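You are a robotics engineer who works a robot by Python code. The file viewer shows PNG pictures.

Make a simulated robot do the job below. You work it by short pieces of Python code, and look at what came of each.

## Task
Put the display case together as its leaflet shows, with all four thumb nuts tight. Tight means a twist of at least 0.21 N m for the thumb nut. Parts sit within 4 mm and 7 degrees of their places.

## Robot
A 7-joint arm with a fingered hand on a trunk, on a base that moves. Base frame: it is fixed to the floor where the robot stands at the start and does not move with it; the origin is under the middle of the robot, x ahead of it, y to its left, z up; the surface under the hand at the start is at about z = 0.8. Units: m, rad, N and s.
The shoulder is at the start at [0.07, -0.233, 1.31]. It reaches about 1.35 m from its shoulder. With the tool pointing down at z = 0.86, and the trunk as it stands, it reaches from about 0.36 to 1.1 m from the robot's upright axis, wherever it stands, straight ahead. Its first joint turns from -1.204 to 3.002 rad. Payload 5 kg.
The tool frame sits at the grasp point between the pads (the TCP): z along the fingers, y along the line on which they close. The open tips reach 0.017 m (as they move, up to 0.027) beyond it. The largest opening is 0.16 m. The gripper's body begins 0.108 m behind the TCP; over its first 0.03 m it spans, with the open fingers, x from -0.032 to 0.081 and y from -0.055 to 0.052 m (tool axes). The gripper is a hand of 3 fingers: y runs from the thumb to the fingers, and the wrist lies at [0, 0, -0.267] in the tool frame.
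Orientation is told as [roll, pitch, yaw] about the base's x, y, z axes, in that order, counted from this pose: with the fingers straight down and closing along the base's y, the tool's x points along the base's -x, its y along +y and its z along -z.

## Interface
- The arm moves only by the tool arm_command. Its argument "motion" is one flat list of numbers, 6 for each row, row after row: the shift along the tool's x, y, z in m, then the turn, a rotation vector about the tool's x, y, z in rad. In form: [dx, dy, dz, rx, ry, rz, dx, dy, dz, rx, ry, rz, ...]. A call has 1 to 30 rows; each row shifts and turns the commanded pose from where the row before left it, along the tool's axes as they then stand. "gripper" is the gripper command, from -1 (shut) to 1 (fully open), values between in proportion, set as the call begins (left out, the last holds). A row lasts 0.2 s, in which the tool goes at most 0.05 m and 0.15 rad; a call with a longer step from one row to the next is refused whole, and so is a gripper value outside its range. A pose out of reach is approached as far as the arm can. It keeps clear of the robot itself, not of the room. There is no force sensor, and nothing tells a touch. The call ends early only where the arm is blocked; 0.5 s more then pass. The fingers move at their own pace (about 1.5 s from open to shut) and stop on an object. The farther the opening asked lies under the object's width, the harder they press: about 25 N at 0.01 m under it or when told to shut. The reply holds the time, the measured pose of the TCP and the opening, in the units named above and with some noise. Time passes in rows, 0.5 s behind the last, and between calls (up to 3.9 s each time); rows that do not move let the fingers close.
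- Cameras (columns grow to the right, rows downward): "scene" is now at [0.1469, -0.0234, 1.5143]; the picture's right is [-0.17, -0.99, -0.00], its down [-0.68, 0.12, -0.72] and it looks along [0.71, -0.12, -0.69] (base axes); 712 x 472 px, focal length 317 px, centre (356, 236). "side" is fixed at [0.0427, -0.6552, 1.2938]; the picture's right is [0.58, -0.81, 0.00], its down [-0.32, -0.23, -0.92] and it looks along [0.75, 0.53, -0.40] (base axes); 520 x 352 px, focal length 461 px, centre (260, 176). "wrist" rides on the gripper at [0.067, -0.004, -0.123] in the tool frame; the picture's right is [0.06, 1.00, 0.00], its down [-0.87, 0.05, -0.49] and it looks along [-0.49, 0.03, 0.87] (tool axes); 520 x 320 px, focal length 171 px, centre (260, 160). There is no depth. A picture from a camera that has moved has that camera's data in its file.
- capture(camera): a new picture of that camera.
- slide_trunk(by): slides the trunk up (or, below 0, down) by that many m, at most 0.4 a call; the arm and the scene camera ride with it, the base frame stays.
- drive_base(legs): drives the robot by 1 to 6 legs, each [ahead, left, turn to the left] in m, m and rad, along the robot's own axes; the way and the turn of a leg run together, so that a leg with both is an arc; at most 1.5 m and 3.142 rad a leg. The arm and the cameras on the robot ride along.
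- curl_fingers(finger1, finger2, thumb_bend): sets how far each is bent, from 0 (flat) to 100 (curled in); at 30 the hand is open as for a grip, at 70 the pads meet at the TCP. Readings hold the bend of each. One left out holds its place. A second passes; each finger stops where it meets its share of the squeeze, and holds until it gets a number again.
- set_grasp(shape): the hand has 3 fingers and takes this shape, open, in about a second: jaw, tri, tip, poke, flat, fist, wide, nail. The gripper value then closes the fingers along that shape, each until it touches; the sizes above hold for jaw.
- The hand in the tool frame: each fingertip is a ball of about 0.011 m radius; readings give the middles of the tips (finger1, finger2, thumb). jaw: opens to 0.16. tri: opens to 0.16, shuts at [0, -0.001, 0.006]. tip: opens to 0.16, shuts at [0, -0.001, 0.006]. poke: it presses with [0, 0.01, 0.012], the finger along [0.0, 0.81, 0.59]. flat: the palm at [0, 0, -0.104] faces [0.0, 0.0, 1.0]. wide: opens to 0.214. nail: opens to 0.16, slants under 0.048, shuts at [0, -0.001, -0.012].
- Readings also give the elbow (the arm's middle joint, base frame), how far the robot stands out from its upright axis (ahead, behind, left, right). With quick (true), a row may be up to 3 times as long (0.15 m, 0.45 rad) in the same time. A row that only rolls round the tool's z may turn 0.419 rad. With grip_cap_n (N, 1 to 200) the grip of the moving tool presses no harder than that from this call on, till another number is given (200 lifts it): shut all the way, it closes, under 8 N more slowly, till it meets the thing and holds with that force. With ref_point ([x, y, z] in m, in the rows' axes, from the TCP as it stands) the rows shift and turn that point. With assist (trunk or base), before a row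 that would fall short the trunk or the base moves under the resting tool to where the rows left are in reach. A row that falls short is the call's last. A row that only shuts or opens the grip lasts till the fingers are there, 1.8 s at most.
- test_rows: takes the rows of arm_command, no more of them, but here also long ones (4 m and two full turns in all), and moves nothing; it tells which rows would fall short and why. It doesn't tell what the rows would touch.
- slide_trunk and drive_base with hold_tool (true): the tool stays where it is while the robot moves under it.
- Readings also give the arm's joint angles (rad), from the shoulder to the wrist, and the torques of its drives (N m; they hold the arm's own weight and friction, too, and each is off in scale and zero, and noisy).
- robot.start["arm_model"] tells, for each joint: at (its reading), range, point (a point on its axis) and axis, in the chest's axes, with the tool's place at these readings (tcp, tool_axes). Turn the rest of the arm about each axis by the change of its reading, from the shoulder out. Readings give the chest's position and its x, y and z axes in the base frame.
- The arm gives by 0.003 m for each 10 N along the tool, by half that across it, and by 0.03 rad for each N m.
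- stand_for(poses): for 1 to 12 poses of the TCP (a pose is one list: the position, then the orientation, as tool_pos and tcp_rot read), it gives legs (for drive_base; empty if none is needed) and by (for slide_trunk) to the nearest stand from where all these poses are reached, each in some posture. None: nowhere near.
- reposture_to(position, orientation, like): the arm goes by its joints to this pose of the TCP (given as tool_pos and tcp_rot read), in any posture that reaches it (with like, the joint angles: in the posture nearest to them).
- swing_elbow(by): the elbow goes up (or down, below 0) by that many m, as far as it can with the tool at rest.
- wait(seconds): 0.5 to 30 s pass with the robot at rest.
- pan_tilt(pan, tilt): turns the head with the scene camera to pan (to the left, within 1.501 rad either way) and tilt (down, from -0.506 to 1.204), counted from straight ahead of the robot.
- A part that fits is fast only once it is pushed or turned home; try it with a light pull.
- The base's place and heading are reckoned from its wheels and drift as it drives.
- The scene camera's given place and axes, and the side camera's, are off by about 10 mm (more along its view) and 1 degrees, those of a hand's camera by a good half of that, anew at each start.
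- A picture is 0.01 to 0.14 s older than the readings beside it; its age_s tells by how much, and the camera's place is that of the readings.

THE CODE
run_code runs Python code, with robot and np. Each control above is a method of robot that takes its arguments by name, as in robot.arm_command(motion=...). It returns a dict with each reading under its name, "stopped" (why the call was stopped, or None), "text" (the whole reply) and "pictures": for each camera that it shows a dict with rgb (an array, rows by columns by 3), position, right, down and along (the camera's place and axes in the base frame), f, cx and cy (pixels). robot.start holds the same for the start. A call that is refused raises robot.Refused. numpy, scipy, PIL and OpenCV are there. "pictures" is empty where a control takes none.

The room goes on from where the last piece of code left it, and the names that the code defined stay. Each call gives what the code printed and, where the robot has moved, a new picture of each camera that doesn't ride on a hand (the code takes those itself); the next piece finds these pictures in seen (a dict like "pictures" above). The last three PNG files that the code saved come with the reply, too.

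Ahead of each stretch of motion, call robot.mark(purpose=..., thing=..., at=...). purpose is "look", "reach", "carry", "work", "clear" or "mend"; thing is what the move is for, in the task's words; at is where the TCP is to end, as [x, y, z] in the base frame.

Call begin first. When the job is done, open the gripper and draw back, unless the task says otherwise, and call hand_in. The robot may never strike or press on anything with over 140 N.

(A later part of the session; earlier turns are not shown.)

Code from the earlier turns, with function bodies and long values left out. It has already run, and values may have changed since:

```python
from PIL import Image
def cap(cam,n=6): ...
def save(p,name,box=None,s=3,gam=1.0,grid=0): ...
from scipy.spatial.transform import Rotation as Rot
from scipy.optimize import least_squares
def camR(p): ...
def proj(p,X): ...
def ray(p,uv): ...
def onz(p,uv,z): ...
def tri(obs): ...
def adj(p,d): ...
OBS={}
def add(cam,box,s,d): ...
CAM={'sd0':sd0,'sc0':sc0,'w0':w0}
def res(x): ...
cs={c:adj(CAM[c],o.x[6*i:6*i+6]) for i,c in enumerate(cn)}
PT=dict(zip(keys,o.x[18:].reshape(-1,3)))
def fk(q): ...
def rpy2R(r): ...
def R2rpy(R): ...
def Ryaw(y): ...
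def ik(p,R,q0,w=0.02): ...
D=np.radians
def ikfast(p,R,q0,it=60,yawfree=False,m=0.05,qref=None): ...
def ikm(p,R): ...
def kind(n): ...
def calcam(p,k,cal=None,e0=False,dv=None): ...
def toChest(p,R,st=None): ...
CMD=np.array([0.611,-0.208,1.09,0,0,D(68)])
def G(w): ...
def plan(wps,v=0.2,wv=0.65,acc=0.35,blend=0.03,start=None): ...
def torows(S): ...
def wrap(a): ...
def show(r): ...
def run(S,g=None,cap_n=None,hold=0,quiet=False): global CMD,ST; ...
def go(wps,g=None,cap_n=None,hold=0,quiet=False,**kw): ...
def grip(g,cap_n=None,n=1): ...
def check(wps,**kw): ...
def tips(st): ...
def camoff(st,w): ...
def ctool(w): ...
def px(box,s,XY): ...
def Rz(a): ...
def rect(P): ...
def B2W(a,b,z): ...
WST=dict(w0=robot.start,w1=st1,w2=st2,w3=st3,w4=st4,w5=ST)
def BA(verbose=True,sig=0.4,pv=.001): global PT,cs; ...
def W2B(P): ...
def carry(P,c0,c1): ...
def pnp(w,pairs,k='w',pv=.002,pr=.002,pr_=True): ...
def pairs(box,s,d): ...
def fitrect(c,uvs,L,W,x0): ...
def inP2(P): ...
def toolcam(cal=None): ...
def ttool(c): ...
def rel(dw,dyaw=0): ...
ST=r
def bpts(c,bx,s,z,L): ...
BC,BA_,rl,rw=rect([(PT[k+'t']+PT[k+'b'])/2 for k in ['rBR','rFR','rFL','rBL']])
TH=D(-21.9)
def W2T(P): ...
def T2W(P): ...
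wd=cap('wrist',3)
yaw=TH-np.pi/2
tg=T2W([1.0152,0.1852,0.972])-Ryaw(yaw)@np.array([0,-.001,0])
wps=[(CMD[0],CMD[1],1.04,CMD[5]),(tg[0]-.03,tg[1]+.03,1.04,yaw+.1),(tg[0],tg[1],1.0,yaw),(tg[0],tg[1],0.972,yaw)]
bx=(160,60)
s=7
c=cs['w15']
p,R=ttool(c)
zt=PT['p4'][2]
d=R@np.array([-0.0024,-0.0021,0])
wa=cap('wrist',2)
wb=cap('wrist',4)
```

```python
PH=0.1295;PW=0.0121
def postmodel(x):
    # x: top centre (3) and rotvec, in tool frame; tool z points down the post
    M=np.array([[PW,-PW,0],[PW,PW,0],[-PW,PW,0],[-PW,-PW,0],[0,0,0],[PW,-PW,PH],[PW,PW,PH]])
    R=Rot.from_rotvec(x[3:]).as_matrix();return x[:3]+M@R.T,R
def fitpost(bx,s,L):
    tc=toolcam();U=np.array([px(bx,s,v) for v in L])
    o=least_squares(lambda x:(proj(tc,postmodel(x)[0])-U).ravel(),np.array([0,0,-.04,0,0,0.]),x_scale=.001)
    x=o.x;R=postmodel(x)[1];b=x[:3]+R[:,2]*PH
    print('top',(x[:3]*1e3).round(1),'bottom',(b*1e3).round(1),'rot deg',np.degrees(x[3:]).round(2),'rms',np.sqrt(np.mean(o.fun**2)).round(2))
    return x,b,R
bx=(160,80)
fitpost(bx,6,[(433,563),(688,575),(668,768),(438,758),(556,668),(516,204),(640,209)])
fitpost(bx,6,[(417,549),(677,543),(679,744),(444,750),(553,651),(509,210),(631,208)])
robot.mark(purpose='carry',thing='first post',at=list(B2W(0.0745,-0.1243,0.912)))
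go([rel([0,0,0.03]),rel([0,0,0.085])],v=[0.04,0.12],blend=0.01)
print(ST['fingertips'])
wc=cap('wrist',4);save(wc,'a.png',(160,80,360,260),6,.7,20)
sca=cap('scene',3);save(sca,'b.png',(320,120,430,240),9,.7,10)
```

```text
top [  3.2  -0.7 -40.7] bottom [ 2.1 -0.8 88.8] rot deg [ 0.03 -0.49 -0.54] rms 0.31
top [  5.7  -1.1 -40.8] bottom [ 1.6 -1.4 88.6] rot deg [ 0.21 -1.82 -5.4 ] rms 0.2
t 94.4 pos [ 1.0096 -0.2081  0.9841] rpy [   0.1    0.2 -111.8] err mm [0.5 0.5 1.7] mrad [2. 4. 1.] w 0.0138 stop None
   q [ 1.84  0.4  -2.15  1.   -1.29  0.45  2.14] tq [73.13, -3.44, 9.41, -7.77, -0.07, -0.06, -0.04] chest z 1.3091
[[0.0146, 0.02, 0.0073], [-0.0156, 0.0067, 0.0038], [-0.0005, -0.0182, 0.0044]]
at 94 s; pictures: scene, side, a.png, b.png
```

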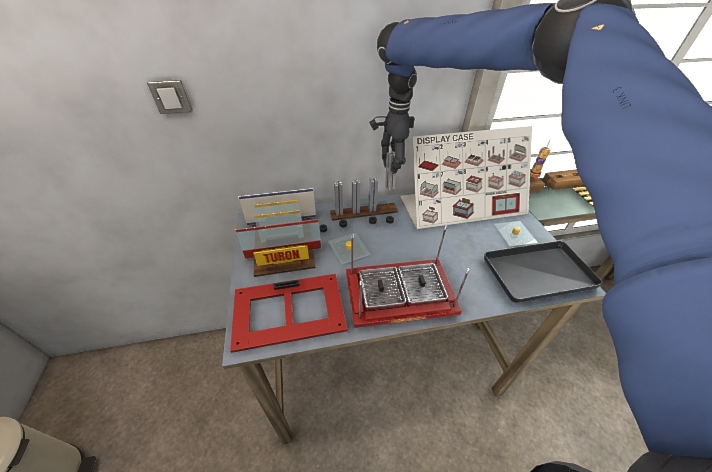

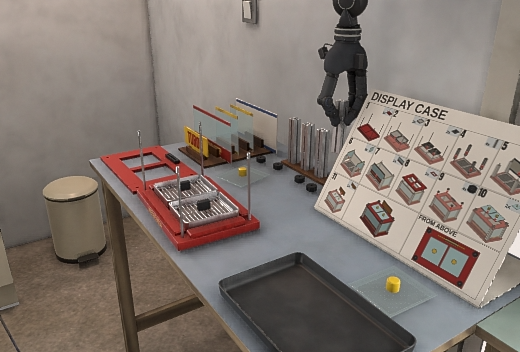

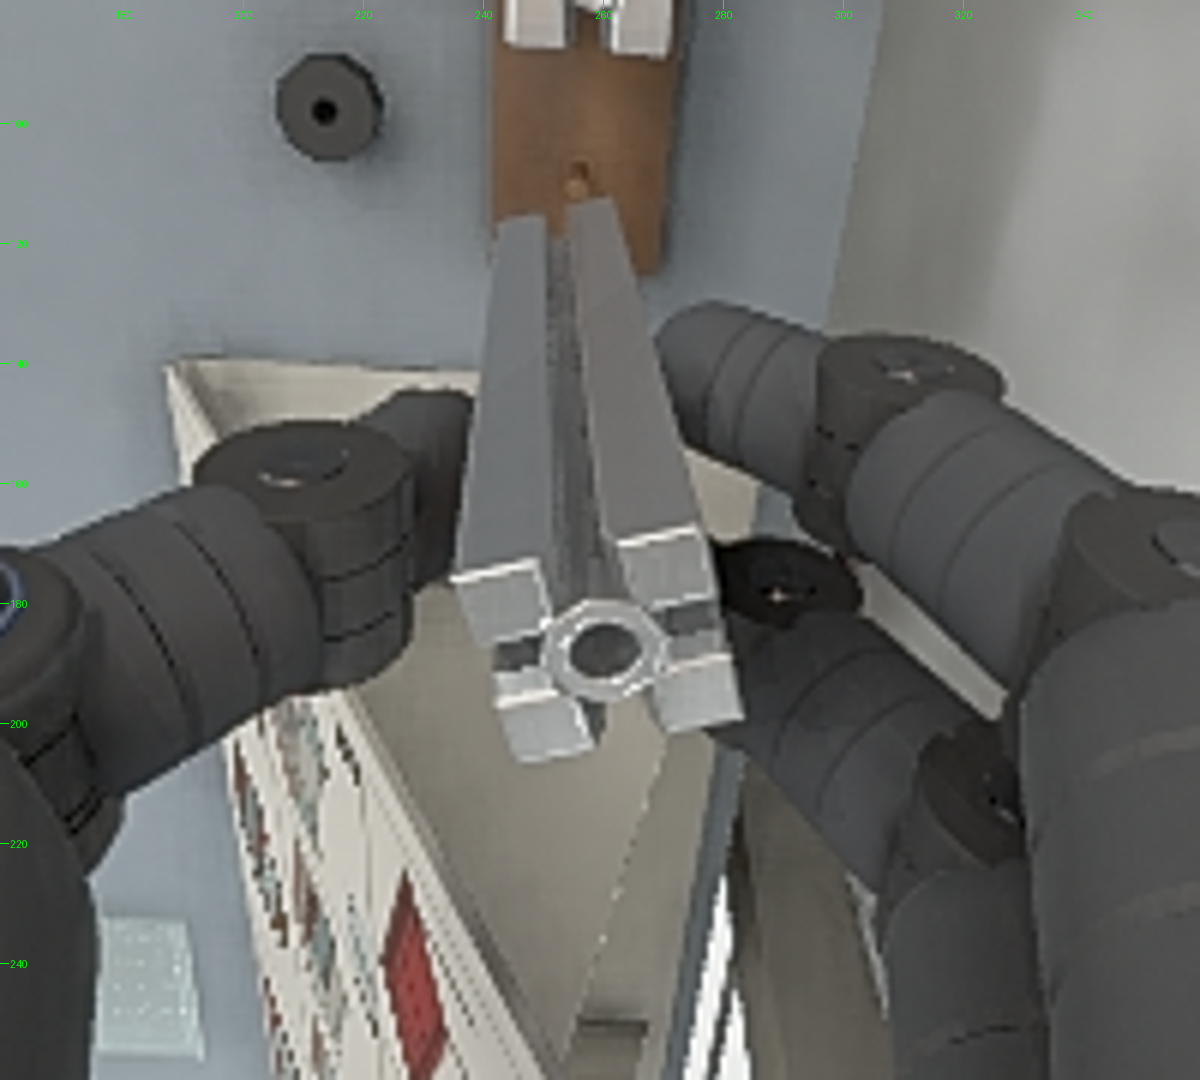

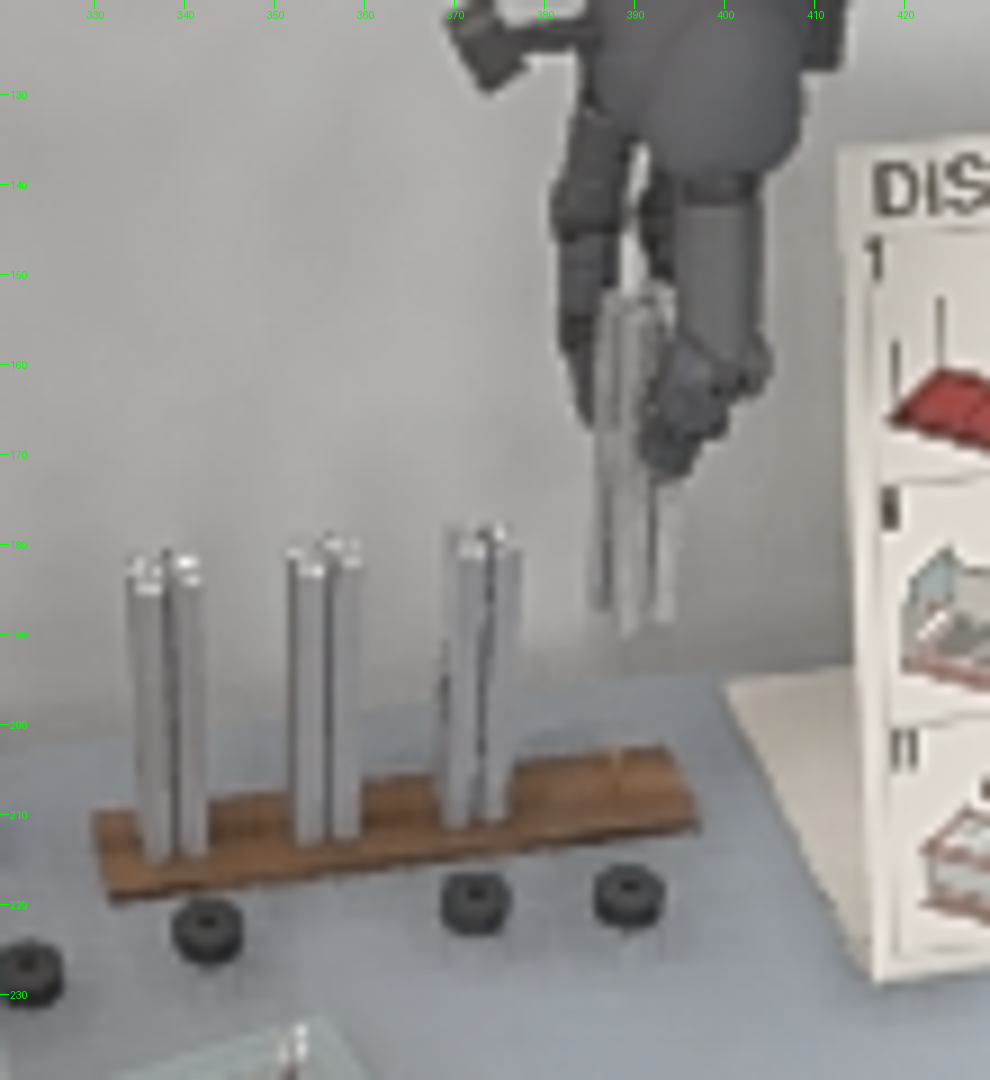

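```python
x,b,Rp=fitpost(bx,6,[(452,578),(697,526),(744,719),(521,764),(604,649),(498,218),(612,197)])
wd=cap('wrist',4);save(wd,'a.png',(200,100,320,220),9,.7,10)
print(np.abs(wd['rgb']-wc['rgb'])[110:210,230:290].mean())
for t in np.array(ST['fingertips']): print(Rp.T@(t-x[:3]))
```

```text
top [  4.5   3.9 -39. ] bottom [ 1.7 -2.1 90.4] rot deg [  2.81  -0.86 -16.65] rms 0.4
0.5951527777777778
[0.0054 0.0206 0.0452]
[-0.0198 -0.0009  0.043 ]
[ 0.0019 -0.0204  0.0444]
at 94 s; pictures: a.png
```

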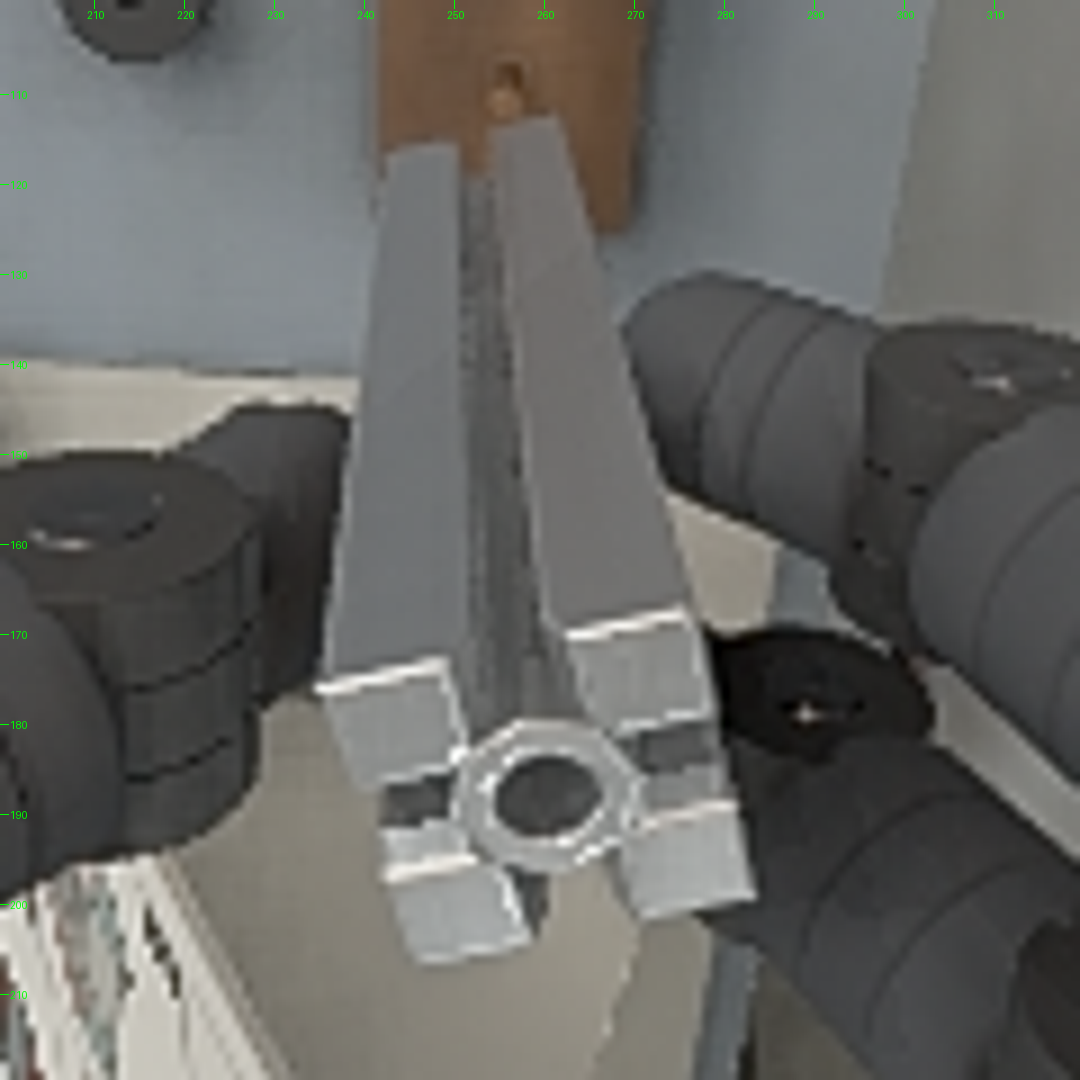

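```python
RA,RB=0.0745,0.1243
ROD=dict(BR=(RA,-RB),FR=(-RA,-RB),FL=(-RA,RB),BL=(RA,RB))
def postpose(name,zb,psi,b,Rp,off=(0,0)):
    Rt=Ryaw(psi)@Rp.T;P=B2W(ROD[name][0]+off[0],ROD[name][1]+off[1],zb)-Rt@b
    return np.r_[P,R2rpy(Rt)]
T=postpose('BR',0.982,BA_,b,Rp);print(T[:3],np.degrees(T[3:]))
Tu=T.copy();Tu[2]+=0.03
wps=[np.r_[CMD[:2],Tu[2],CMD[3:]],Tu,T]
check(wps)
go(wps,v=[0.2,0.2,0.08],blend=[0.04,0.02,0],hold=2)
wc=cap('wrist',5);sca=cap('scene',6);sda=cap('side',6)
save(wc,'a.png',(130,20,430,230),5,.7,20)
def crop(cam,P,hw,hh): 
    u,v=proj(cam,P);return (int(u-hw),int(v-hh),int(u-hw)+2*hw,int(v-hh)+2*hh)
Pr=B2W(*ROD['BR'],0.9725)
bxs=crop(calcam(sca,'sc'),Pr,25,30);bxd=crop(calcam(sda,'sd'),Pr,25,30);print(bxs,bxd)
save(sca,'b.png',bxs,16,.8,10);save(sda,'c.png',bxd,16,.8,10)
```

```text
[ 0.7111 -0.1554  1.0723] [  2.6479   1.2558 -41.9254]
18 rows; every row is in reach
t 99.1 pos [ 0.7138 -0.1577  1.0722] rpy [  2.6   1.1 -41.9] err mm [ 2.7 -2.3 -0.1] mrad [-1. -2.  1.] w 0.0139 stop None
   q [ 2.25  0.88 -2.27  1.92 -1.26  0.36  1.28] tq [47.12, -16.41, 14.32, -5.74, 0.13, -0.05, 0.01] chest z 1.3113
(420, 196, 470, 256) (223, 122, 273, 182)
at 99 s; pictures: scene, side, a.png, b.png, c.png
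```

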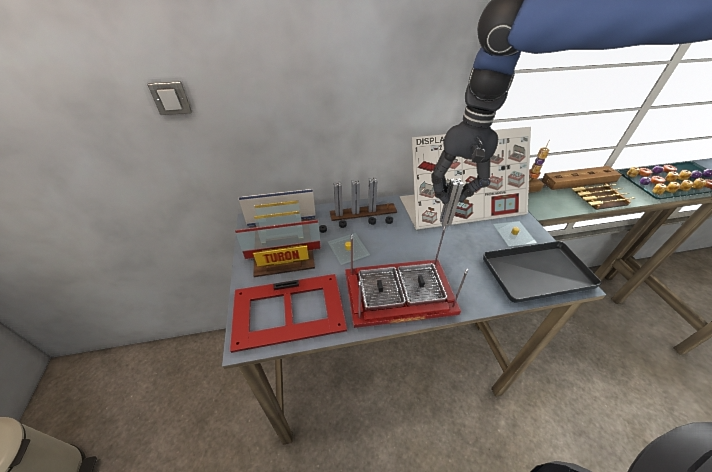

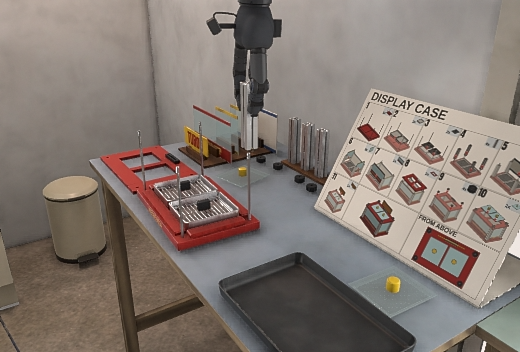

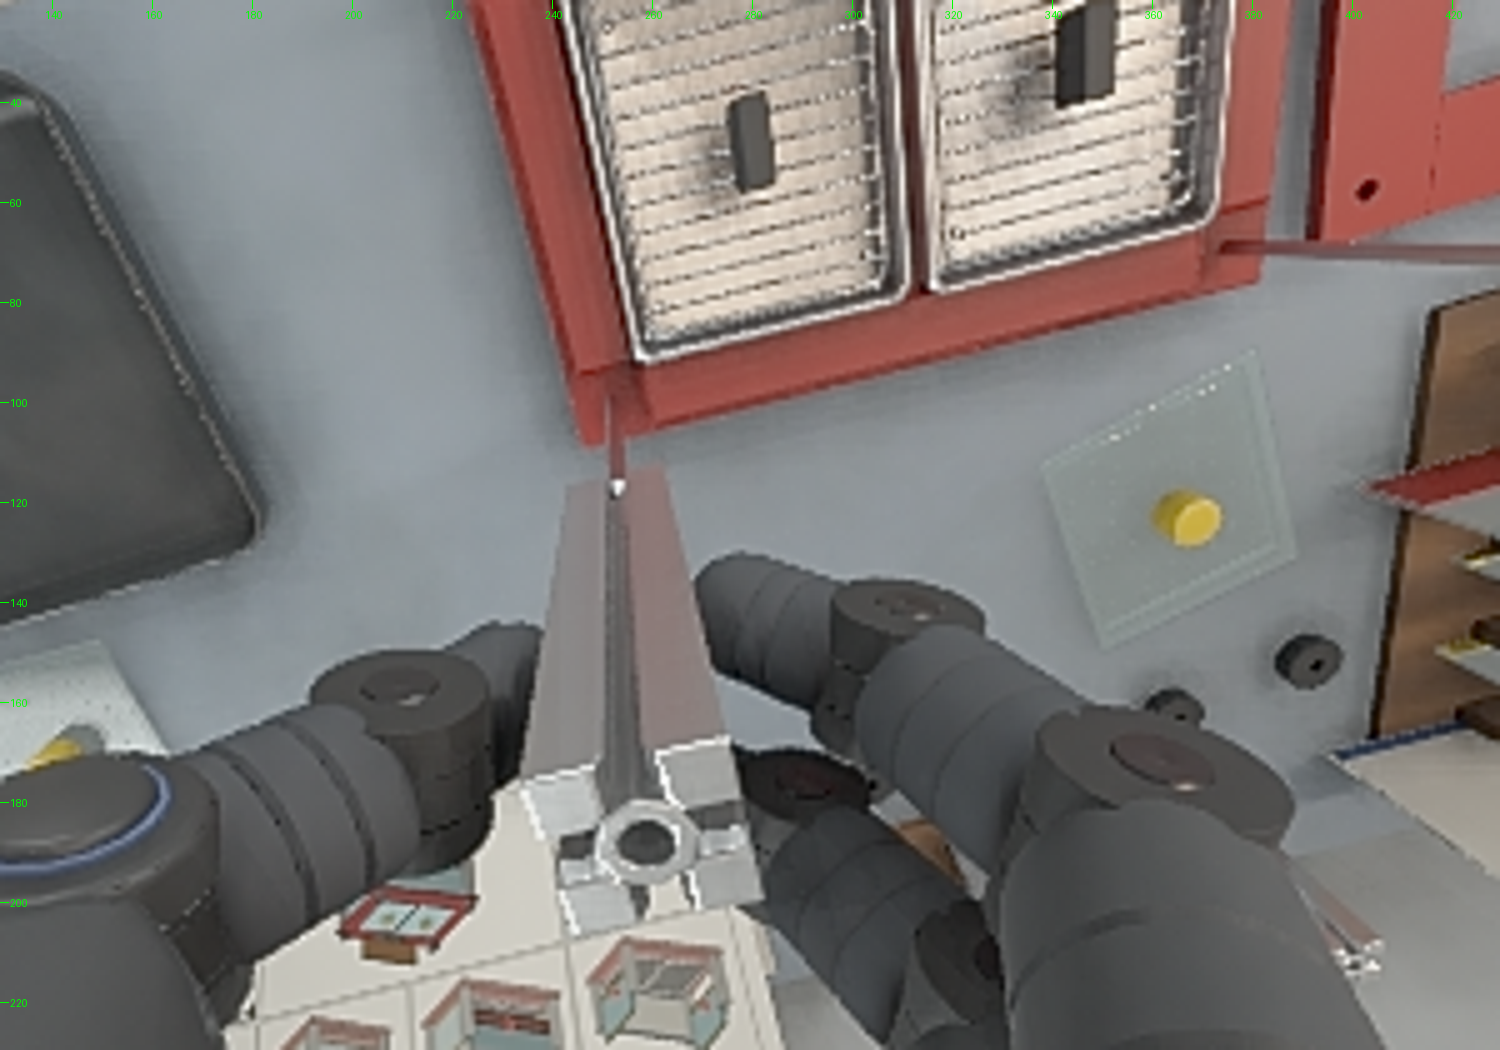

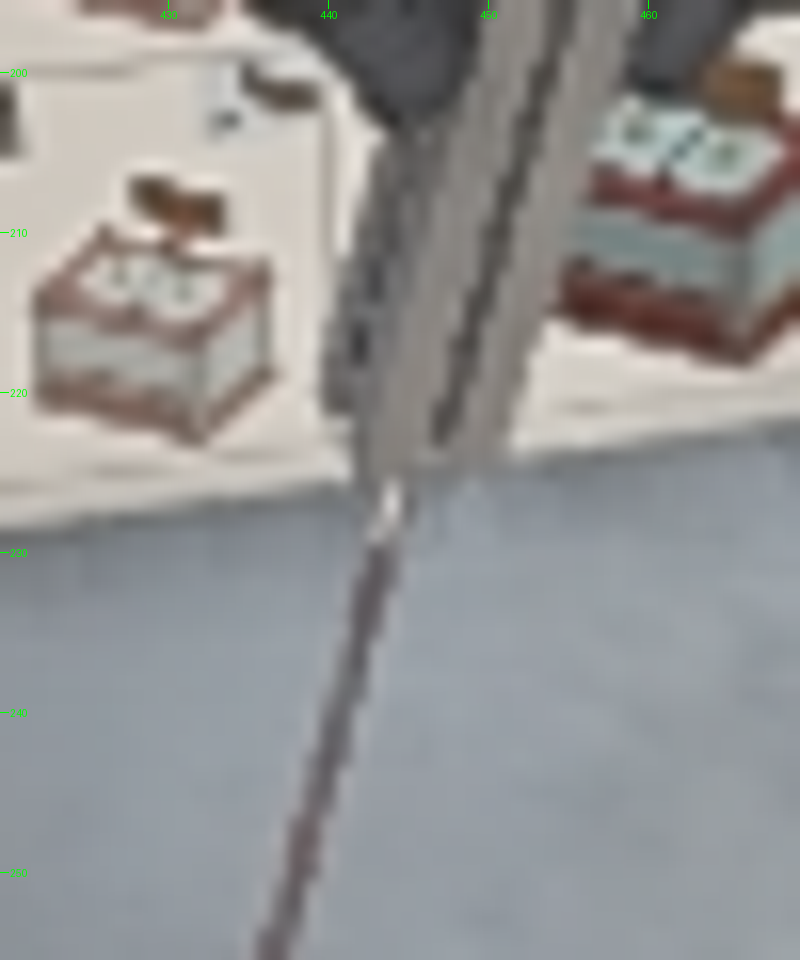

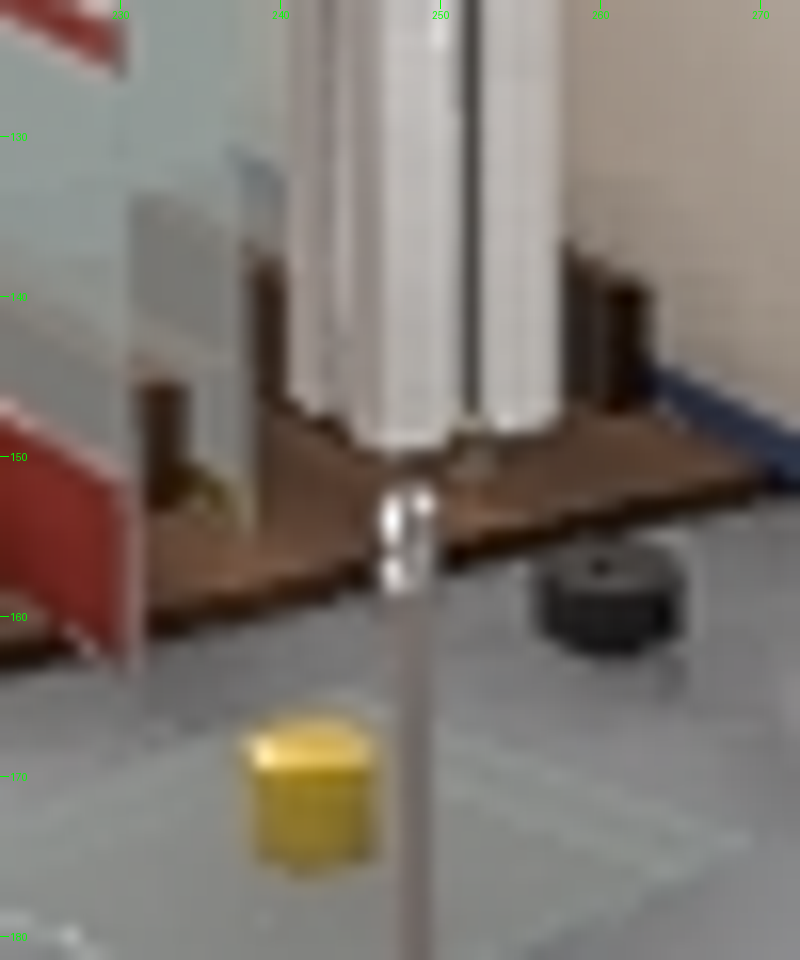

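```python
from scipy.ndimage import map_coordinates,gaussian_filter1d
from PIL import ImageDraw
def samp(img,uv,order=3):
    return np.stack([map_coordinates(img[...,k],[uv[...,1]-.5,uv[...,0]-.5],order=order,mode='nearest') for k in range(3)],-1)
def strip(pic,cam,P,z0,z1,hw=0.028,res=0.0001,zres=0.0002):
    d=np.array(P[:2])-cam['position'][:2];d/=np.linalg.norm(d);n=np.array([d[1],-d[0],0])
    s=np.arange(-hw,hw+1e-9,res);z=np.arange(z1,z0,-zres)
    X=np.array([P[0],P[1],0])+s[None,:,None]*n+z[:,None,None]*np.array([0,0,1.])
    return samp(pic['rgb'],proj(cam,X)),s,z,n
def edges1d(prof,s,thr=0.15,sig=3):
    g=gaussian_filter1d(prof,sig,axis=0,order=1);m=np.linalg.norm(g,axis=1);L=g.mean(1)
    return [(round(s[i]*1e3,2),round(float(m[i]*np.sign(L[i])),1)) for i in range(1,len(s)-1) if m[i]>m[i-1] and m[i]>=m[i+1] and m[i]>thr*m.max()]
def showstrips(views,P,z0,z1,bands,name='s.png',hw=0.028):
    ims=[];ns=[]
    for pic,cam in views:
        im,s,z,n=strip(pic,cam,P,z0,z1,hw);ns.append(n);print('n',n)
        for za,zb in bands:
            print('  band',za,zb,edges1d(im[(z>=za)&(z<=zb)].mean(0),s))
        I=Image.fromarray(np.clip(255*(np.clip(im,0,255)/255)**.8,0,255).astype(np.uint8)).resize((len(s),2*len(z)));d=ImageDraw.Draw(I)
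        for k in range(-int(hw*200)*5,int(hw*200)*5+1,5):
            X=(k/1e3+hw)/0.0001;d.line([X,0,X,10],fill=(0,255,0));d.text((X-5,12),str(k),fill=(0,255,0))
        for Y in range(0,I.height,16): d.point((hw/0.0001,Y),fill=(0,255,0))
        for zz in np.arange(np.ceil(z0*100)/100,z1,.01):
            Y=(z1-zz)/.0001;d.line([0,Y,8,Y],fill=(0,255,0));d.text((10,Y-5),'%.2f'%zz,fill=(0,255,0))
        ims.append(I)
    W=Image.new('RGB',(sum(i.width+10 for i in ims),ims[0].height));x=0
    for i in ims: W.paste(i,(x,0));x+=i.width+10
    W.save(name);return ns
ns=showstrips([(sca,calcam(sca,'sc')),(sda,calcam(sda,'sd'))],Pr,0.92,1.03,[(0.925,0.955),(0.962,0.97),(0.992,1.005),(1.005,1.02)])
bx=(130,20)
CAM['w16']=wc;WST['w16']=ST
add('w16',bx,5,dict(bBR=(586,447),bBL=(1261,281),rBLb=(1225,247),hBR=(1368,189),kL=(1195,522),n1=(1316,664),n2=(1181,715),p1=(1360,957),fBR=(1322,241),rBRb=(615,396)))
BA(['bBR','bBL','rBLb','hBR','kL','n1','n2','p1','fBR','rBRb'],pv=.0015)
BC,BA_,rl,rw=rect([(PT[k+'t']+PT[k+'b'])/2 for k in ['rBR','rFR','rFL','rBL']]);print(BC,np.degrees(BA_),rl,rw)
x,b,Rp=fitpost(bx,5,[(521,779),(729,736),(763,899),(575,935),(646,842),(567,487),(661,467)])
p,R=ttool(cs['w16']);print('tool',p,np.degrees(R2rpy(R)),'post bottom',W2B(p+R@b),'top',W2B(p+R@x[:3]),np.degrees(R2rpy(R@Rp)))
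print(ctool(wc)[0],W2B(PT['rBRt']),W2B(PT['rBRb']))
```

```text
n [-0.8152 -0.5791  0.    ]
  band 0.925 0.955 [(np.float64(-2.3), -3.7), (np.float64(2.3), 4.4), (np.float64(6.0), -0.7)]
  band 0.962 0.97 [(np.float64(-17.8), -1.2), (np.float64(-13.8), -1.3), (np.float64(-2.7), 5.6), (np.float64(0.5), -5.6), (np.float64(3.4), 2.7), (np.float64(8.7), 1.0)]
  band 0.992 1.005 [(np.float64(-26.5), 5.1), (np.float64(-21.7), 1.0), (np.float64(-18.2), -6.5), (np.float64(-14.0), -1.8), (np.float64(-11.0), 2.4), (np.float64(-6.6), 1.3), (np.float64(2.1), -3.5), (np.float64(5.9), 3.8), (np.float64(9.8), -1.4), (np.float64(14.0), 5.6)]
  band 1.005 1.02 [(np.float64(-27.5), 2.3), (np.float64(-22.5), -1.3), (np.float64(-17.7), -5.5), (np.float64(-13.8), -1.0), (np.float64(-10.9), 1.7), (np.float64(-6.7), 1.6), (np.float64(2.2), -4.4), (np.float64(5.6), 4.3), (np.float64(9.0), -1.0), (np.float64(13.9), 2.1), (np.float64(17.7), -1.5), (np.float64(22.2), 0.9), (np.float64(27.1), -1.0)]
n [ 0.5951 -0.8037  0.    ]
  band 0.925 0.955 [(np.float64(-19.4), 0.9), (np.float64(-3.9), 0.7), (np.float64(-0.6), -1.6), (np.float64(3.2), 2.2), (np.float64(17.5), -0.5)]
  band 0.962 0.97 [(np.float64(-2.8), 13.9), (np.float64(-0.4), -10.4), (np.float64(1.6), 3.5), (np.float64(3.8), -6.7)]
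  band 0.992 1.005 [(np.float64(-19.5), -3.8), (np.float64(-14.2), 7.4), (np.float64(-11.2), -2.0), (np.float64(-8.3), 2.6), (np.float64(-5.8), -2.3), (np.float64(-2.4), 3.8), (np.float64(7.2), -9.0), (np.float64(9.8), 10.3), (np.float64(19.3), -9.6), (np.float64(22.3), 1.7)]
  band 1.005 1.02 [(np.float64(-14.0), 1.7), (np.float64(-10.6), -1.8), (np.float64(-8.2), 3.6), (np.float64(-5.8), -3.0), (np.float64(-2.4), 4.2), (np.float64(7.3), -10.1), (np.float64(9.9), 10.6), (np.float64(19.2), -3.9)]
cal {'w': array([ 0.0037, -0.0047,  0.0012, -0.0083,  0.0046,  0.0008]), 'sc': array([ 0.0003, -0.0067, -0.0183,  0.0008,  0.017 , -0.0008]), 'sd': array([-0.0076,  0.0099, -0.0254, -0.0011,  0.0078,  0.0004]), 'e': array([-0.005 ,  0.0026, -0.0121])} 
sd w [0.0006 0.0022 0.0039 0.0012 0.0016 0.0024] cost 171.37941265732908 519
rBRb [ 0.7109 -0.1513  0.821 ] [0.6 0.6 4.5] {'sd0': [-0.6, 0.1]}
rBLb [0.8155 0.0725 0.8233] [1.4 1.3 4.6] {'w16': [0.1, -0.6]}
hBR [0.8386 0.1331 0.8093] [1.2 1.2 4.5] {}
fBR [0.8476 0.112  0.8085] [1.4 1.1 4.6] {'w16': [-0.0, 1.0]}
bBR [ 0.7183 -0.173   0.8199] [0.6 0.5 4.5] {}
bBL [0.8386 0.0817 0.8193] [1.2 1.1 4.5] {'w1': [-0.5, 0.6]}
n1 [1.0373 0.0459 0.8154] [1.8 1.3 4.7] {'w2': [-0.1, 0.7]}
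n2 [ 1.0206 -0.0222  0.8156] [1.8 1.3 4.7] {'w2': [-0.3, 0.6], 'w16': [-0.7, 0.2]}
kL [0.9148 0.0207 0.8269] [1.2 1.1 4.6] {'w10': [0.1, 0.7]}
p1 [ 1.0755 -0.0383  0.9372] [2.3 1.4 4.6] {'sd0': [-0.7, -0.1], 'w16': [-1.2, 0.7]}
[ 0.6957 -0.0072  0.8969] -25.338337912720135 0.14915687642770276 0.24887718530413128
top [  4.9   3.1 -39.4] bottom [ 0.8 -2.  89.9] rot deg [  2.49  -1.5  -15.78] rms 0.16
tool [ 0.7144 -0.1568  1.0716] [  2.5309   1.2568 -41.806 ] post bottom [ 0.0789 -0.1246  0.9817] top [ 0.0776 -0.1248  1.1112] [  0.1158  -0.6152 -26.0711]
[ 0.7149 -0.1565  1.0715] [ 0.0742 -0.1249  0.9718] [ 0.0754 -0.1237  0.821 ]
at 99 s; pictures: s.png
```

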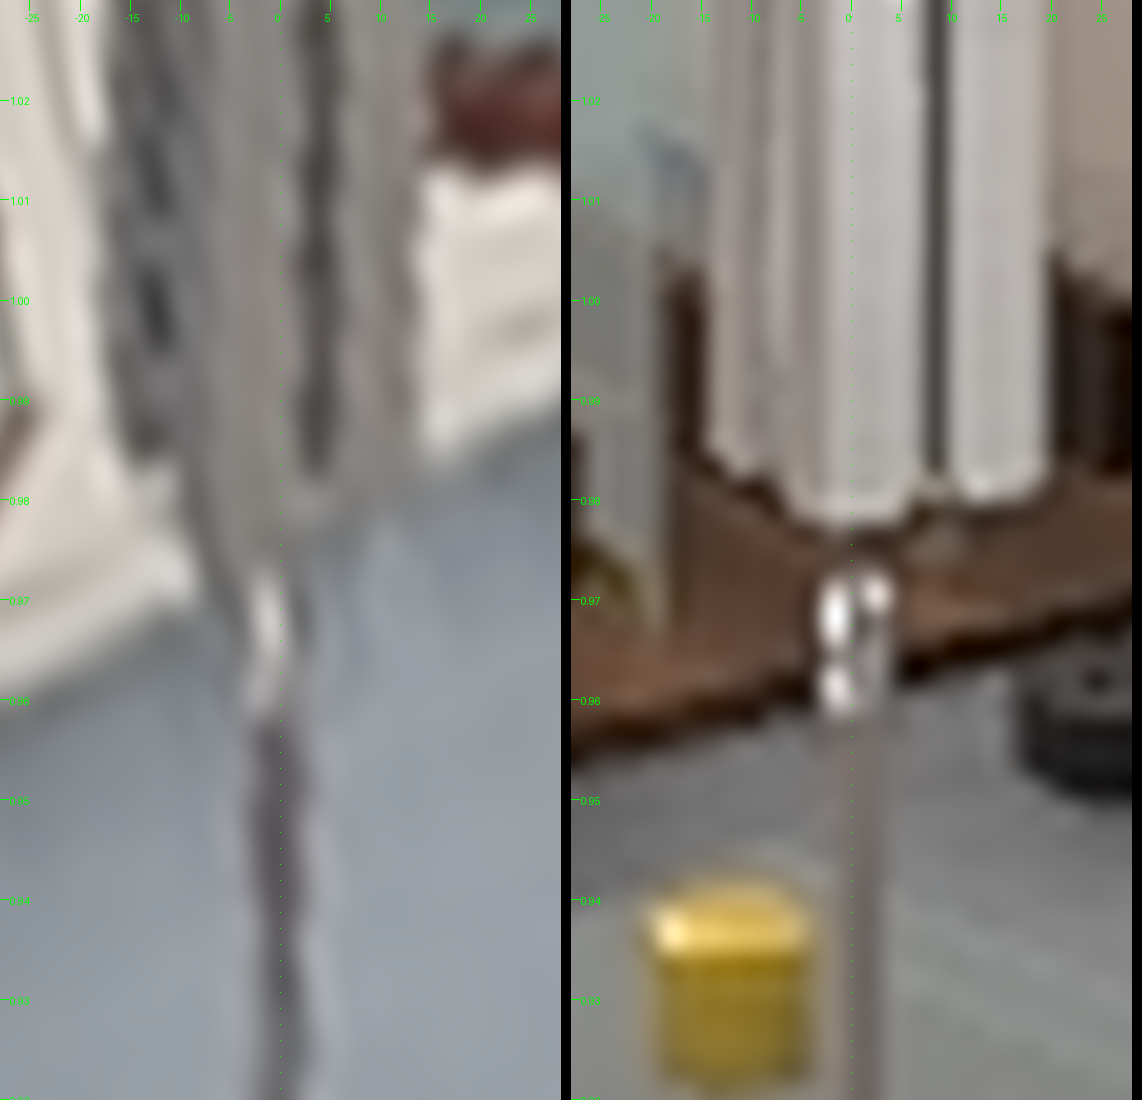

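```python
def rel6(dw,drpy=(0,0,0)): return np.r_[CMD[:3]+np.array(dw),CMD[3:]+np.array(drpy)]
def turn_about(P,rv,dw=(0,0,0)):
    Rr=Rot.from_rotvec(rv).as_matrix();return np.r_[P+Rr@(CMD[:3]-P)+np.array(dw),R2rpy(Rr@rpy2R(CMD[3:]))]
def look(P,z0=0.93,z1=1.03,bands=((0.935,0.955),(0.962,0.97),(0.99,1.005),(1.005,1.02)),n=6):
    global sca,sda
    sca=cap('scene',n);sda=cap('side',n)
    return showstrips([(sca,calcam(sca,'sc')),(sda,calcam(sda,'sd'))],P,z0,z1,bands)
def edges1d(prof,s,thr=0.25,sig=3):
    g=gaussian_filter1d(prof,sig,axis=0,order=1);m=np.linalg.norm(g,axis=1);L=g.mean(1)
    return ' '.join('%.1f(%+.0f)'%(s[i]*1e3,m[i]*np.sign(L[i])) for i in range(1,len(s)-1) if m[i]>m[i-1] and m[i]>=m[i+1] and m[i]>thr*m.max())
Pb=CMD[:3]+rpy2R(CMD[3:])@b
go([turn_about(Pb,[0,D(.3),D(.6)],[-0.0030,0.0006,-0.004])],v=0.02,hold=1)
ns=look(Pr)
```

```text
t 99.9 pos [ 0.7079 -0.1543  1.0666] rpy [  2.6   1.3 -41.2] err mm [-0.7  0.5 -1.7] mrad [ 3. -3.  2.] w 0.0139 stop None
   q [ 2.24  0.89 -2.27  1.94 -1.25  0.35  1.27] tq [46.79, -15.96, 13.67, -5.74, 0.16, -0.13, -0.04] chest z 1.3113
n [-0.8153 -0.579   0.    ]
  band 0.935 0.955 -2.2(-4) 2.4(+5)
  band 0.962 0.97 -24.7(-1) -19.3(-1) -14.8(-1) -7.7(-1) -4.3(+1) -0.4(-1) 4.1(+1) 8.3(-0) 19.1(-0)
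  band 0.99 1.005 -26.3(+4) -15.5(-5) -4.0(+2) 4.8(-4) 8.4(+4) 16.9(+6)
  band 1.005 1.02 -27.5(+2) -21.8(-3) -18.7(+4) -15.3(-8) 5.1(-4) 8.6(+4)
n [ 0.595  -0.8037  0.    ]
  band 0.935 0.955 -19.4(+2) -5.0(-1) -0.8(-1) 3.1(+2) 17.5(-1)
  band 0.962 0.97 -2.9(+12) -0.5(-10) 3.7(-5)
  band 0.99 1.005 -17.8(+6) -14.5(-9) -12.1(+10) -9.9(-3) 2.3(-9) 5.5(+12) 8.2(-4) 11.0(+4) 13.7(-11)
  band 1.005 1.02 -16.6(+3) -14.2(-10) -11.9(+9) -9.7(-3) -7.0(+3) -0.7(+3) 2.1(-9) 5.6(+11) 8.2(-3) 11.0(+3) 13.6(-7)
at 100 s; pictures: scene, side, s.png
```

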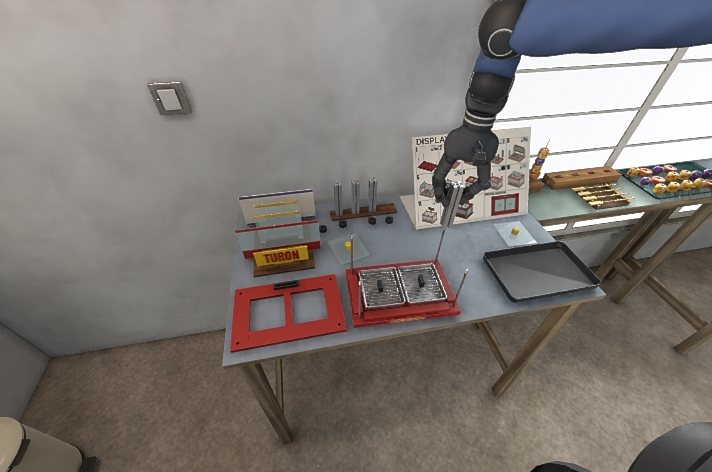

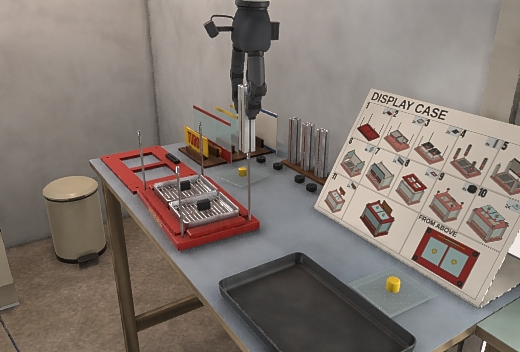

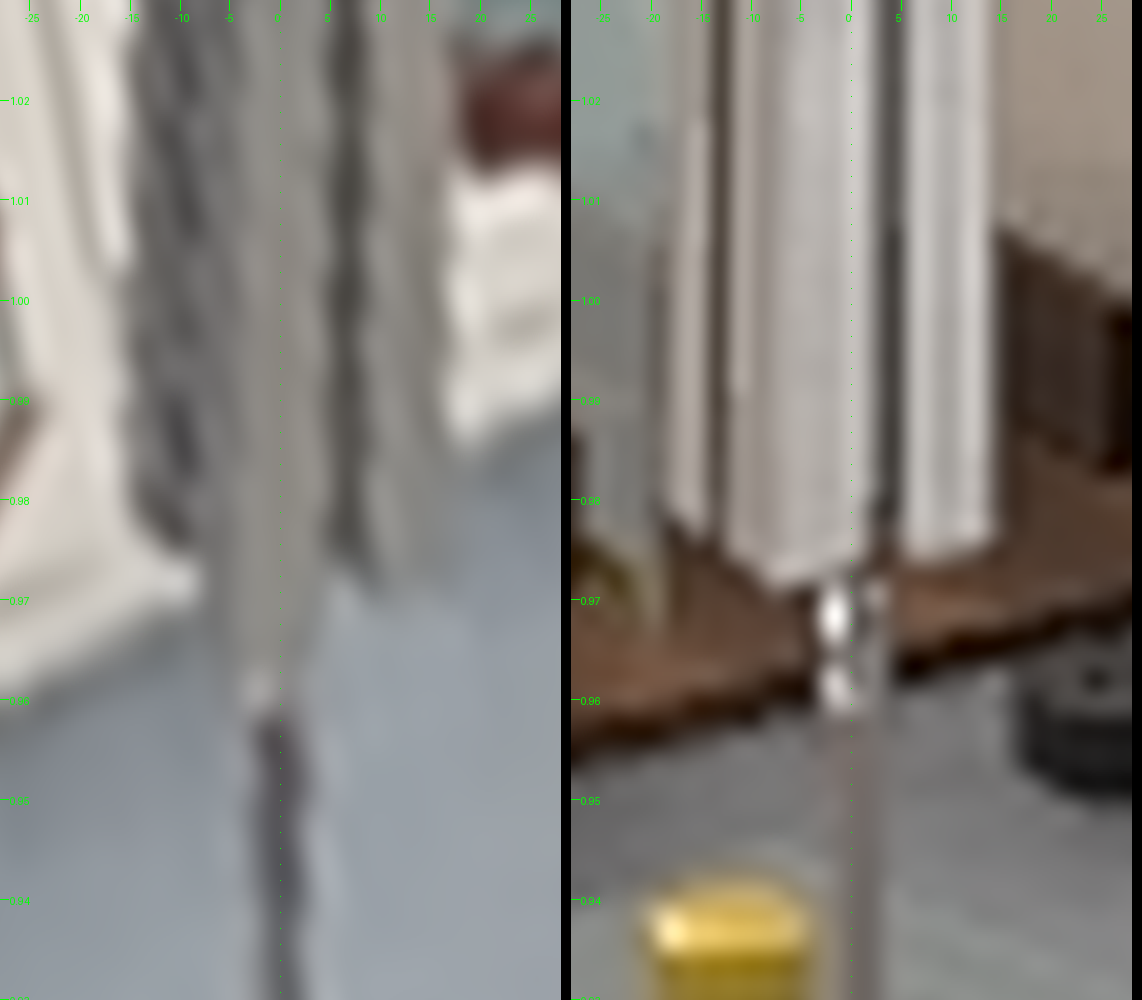

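```python
go([rel6([0.0016,-0.0014,-0.001])],v=0.01,hold=1)
ns=look(Pr)
```

```text
t 100.6 pos [ 0.7106 -0.1555  1.0666] rpy [  2.6   1.4 -41.2] err mm [ 0.4  0.7 -0.7] mrad [ 3. -1.  2.] w 0.0139 stop None
   q [ 2.24  0.89 -2.27  1.93 -1.25  0.35  1.27] tq [47.21, -14.67, 13.64, -5.78, 0.04, -0.17, 0.09] chest z 1.3113
n [-0.8155 -0.5788  0.    ]
  band 0.935 0.955 -2.5(-3) 2.3(+4)
  band 0.962 0.97 -17.3(-1) -9.0(-1) -5.1(+1) -1.1(-1) 3.1(+2) 8.3(-0) 18.7(-1)
  band 0.99 1.005 -26.4(+4) -16.3(-5) -11.9(-2) -8.9(+3) 4.4(-4) 8.1(+4) 16.1(+6)
  band 1.005 1.02 -27.5(+2) -22.0(-3) -19.0(+4) -15.8(-7) -9.0(+2) 4.4(-4) 7.9(+4) 16.1(+2)
n [ 0.595  -0.8037  0.    ]
  band 0.935 0.955 -19.4(+2) -5.2(-1) -0.7(-1) 3.2(+2) 17.4(-1)
  band 0.962 0.97 -2.9(+12) -0.5(-10) 3.8(-3)
  band 0.99 1.005 -20.2(-4) -16.2(+5) -12.5(-9) -10.1(+9) 3.9(-9) 7.4(+10) 12.9(+5) 15.5(-14)
  band 1.005 1.02 -12.4(-7) -10.0(+9) -5.4(+3) 4.1(-9) 7.5(+11) 10.1(-3) 12.9(+4) 15.5(-8)
at 101 s; pictures: scene, side, s.png
```

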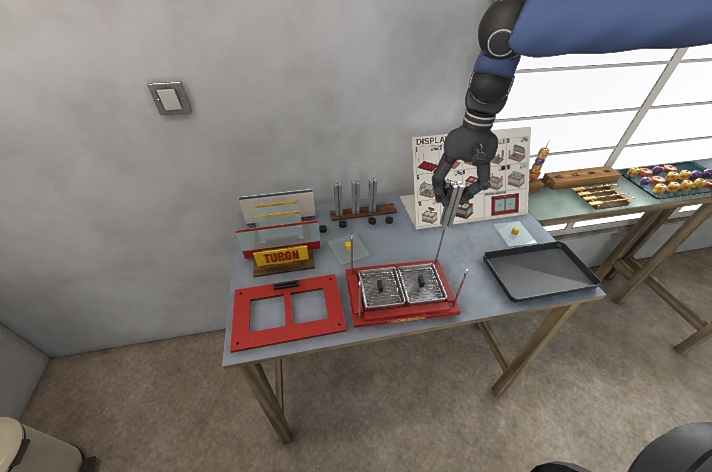

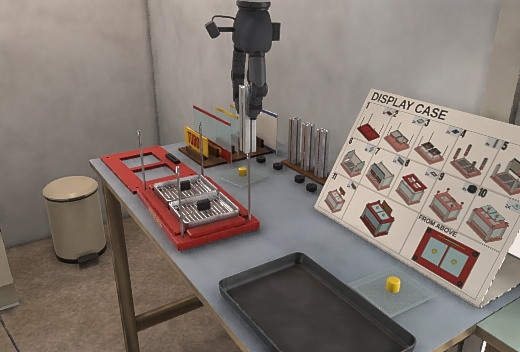

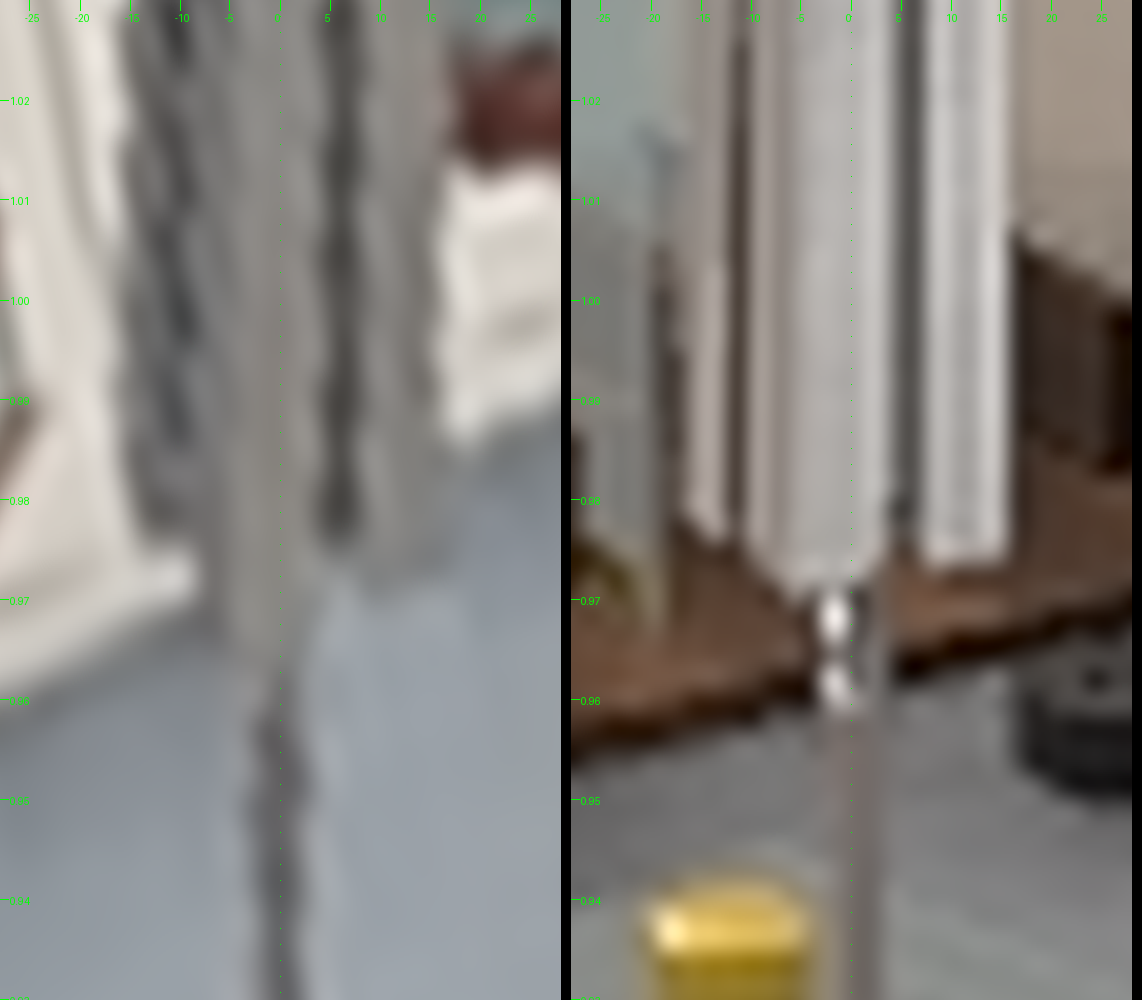

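```python
wa=cap('wrist',3)
go([rel6([0.0003,-0.0004,-0.014])],v=0.015)
wb=cap('wrist',3)
def pair(a,b,name,bx=(200,90,320,220),s=6):
    A=dict(a);A['rgb']=np.concatenate([a['rgb'][bx[1]:bx[3],bx[0]:bx[2]],b['rgb'][bx[1]:bx[3],bx[0]:bx[2]]],1);save(A,name,None,s,.7)
pair(wa,wb,'a.png');print(ST['fingertips'])
ns=look(Pr)
```

```text
t 102.2 pos [ 0.7108 -0.1564  1.0523] rpy [  2.6   1.4 -41.2] err mm [ 0.3  0.2 -1. ] mrad [ 3. -1.  2.] w 0.0138 stop None
   q [ 2.22  0.89 -2.27  1.93 -1.24  0.34  1.27] tq [47.26, -15.17, 13.74, -4.77, 0.0, -0.08, -0.04] chest z 1.3112
[[0.0149, 0.019, 0.0055], [-0.0145, 0.0036, 0.0028], [-0.0001, -0.0191, 0.0039]]
n [-0.8154 -0.5788  0.    ]
  band 0.935 0.955 -2.3(-4) 2.2(+4)
  band 0.962 0.97 -21.6(-1) -14.5(-2) -4.7(+1) 2.8(+1) 5.6(-3) 8.5(+2) 15.9(+1)
  band 0.99 1.005 -26.5(+4) -16.5(-6) -11.7(-2) -8.8(+3) -3.9(+2) 4.8(-4) 8.3(+4) 12.1(-2) 16.2(+6)
  band 1.005 1.02 -27.5(+2) -22.0(-3) -19.0(+4) -15.8(-8) -8.3(+2) 5.1(-4) 8.6(+4) 16.1(+2)
n [ 0.595  -0.8037  0.    ]
  band 0.935 0.955 -19.4(+2) -5.0(-1) -0.8(-1) 3.2(+2) 17.5(-1)
  band 0.962 0.97 -18.5(-2) -8.6(+3) -4.7(+3) 0.9(+2) 3.7(-7) 8.9(+4) 17.2(-4)
  band 0.99 1.005 -19.8(-4) -16.3(+7) -12.8(-4) -10.1(+4) 1.2(+3) 4.3(-8) 7.6(+10) 16.9(-8)
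  band 1.005 1.02 -14.6(+3) -12.2(-9) -9.9(+8) 4.6(-8) 7.6(+12) 10.1(-3) 15.6(-3)
at 102 s; pictures: scene, side, a.png, s.png
```

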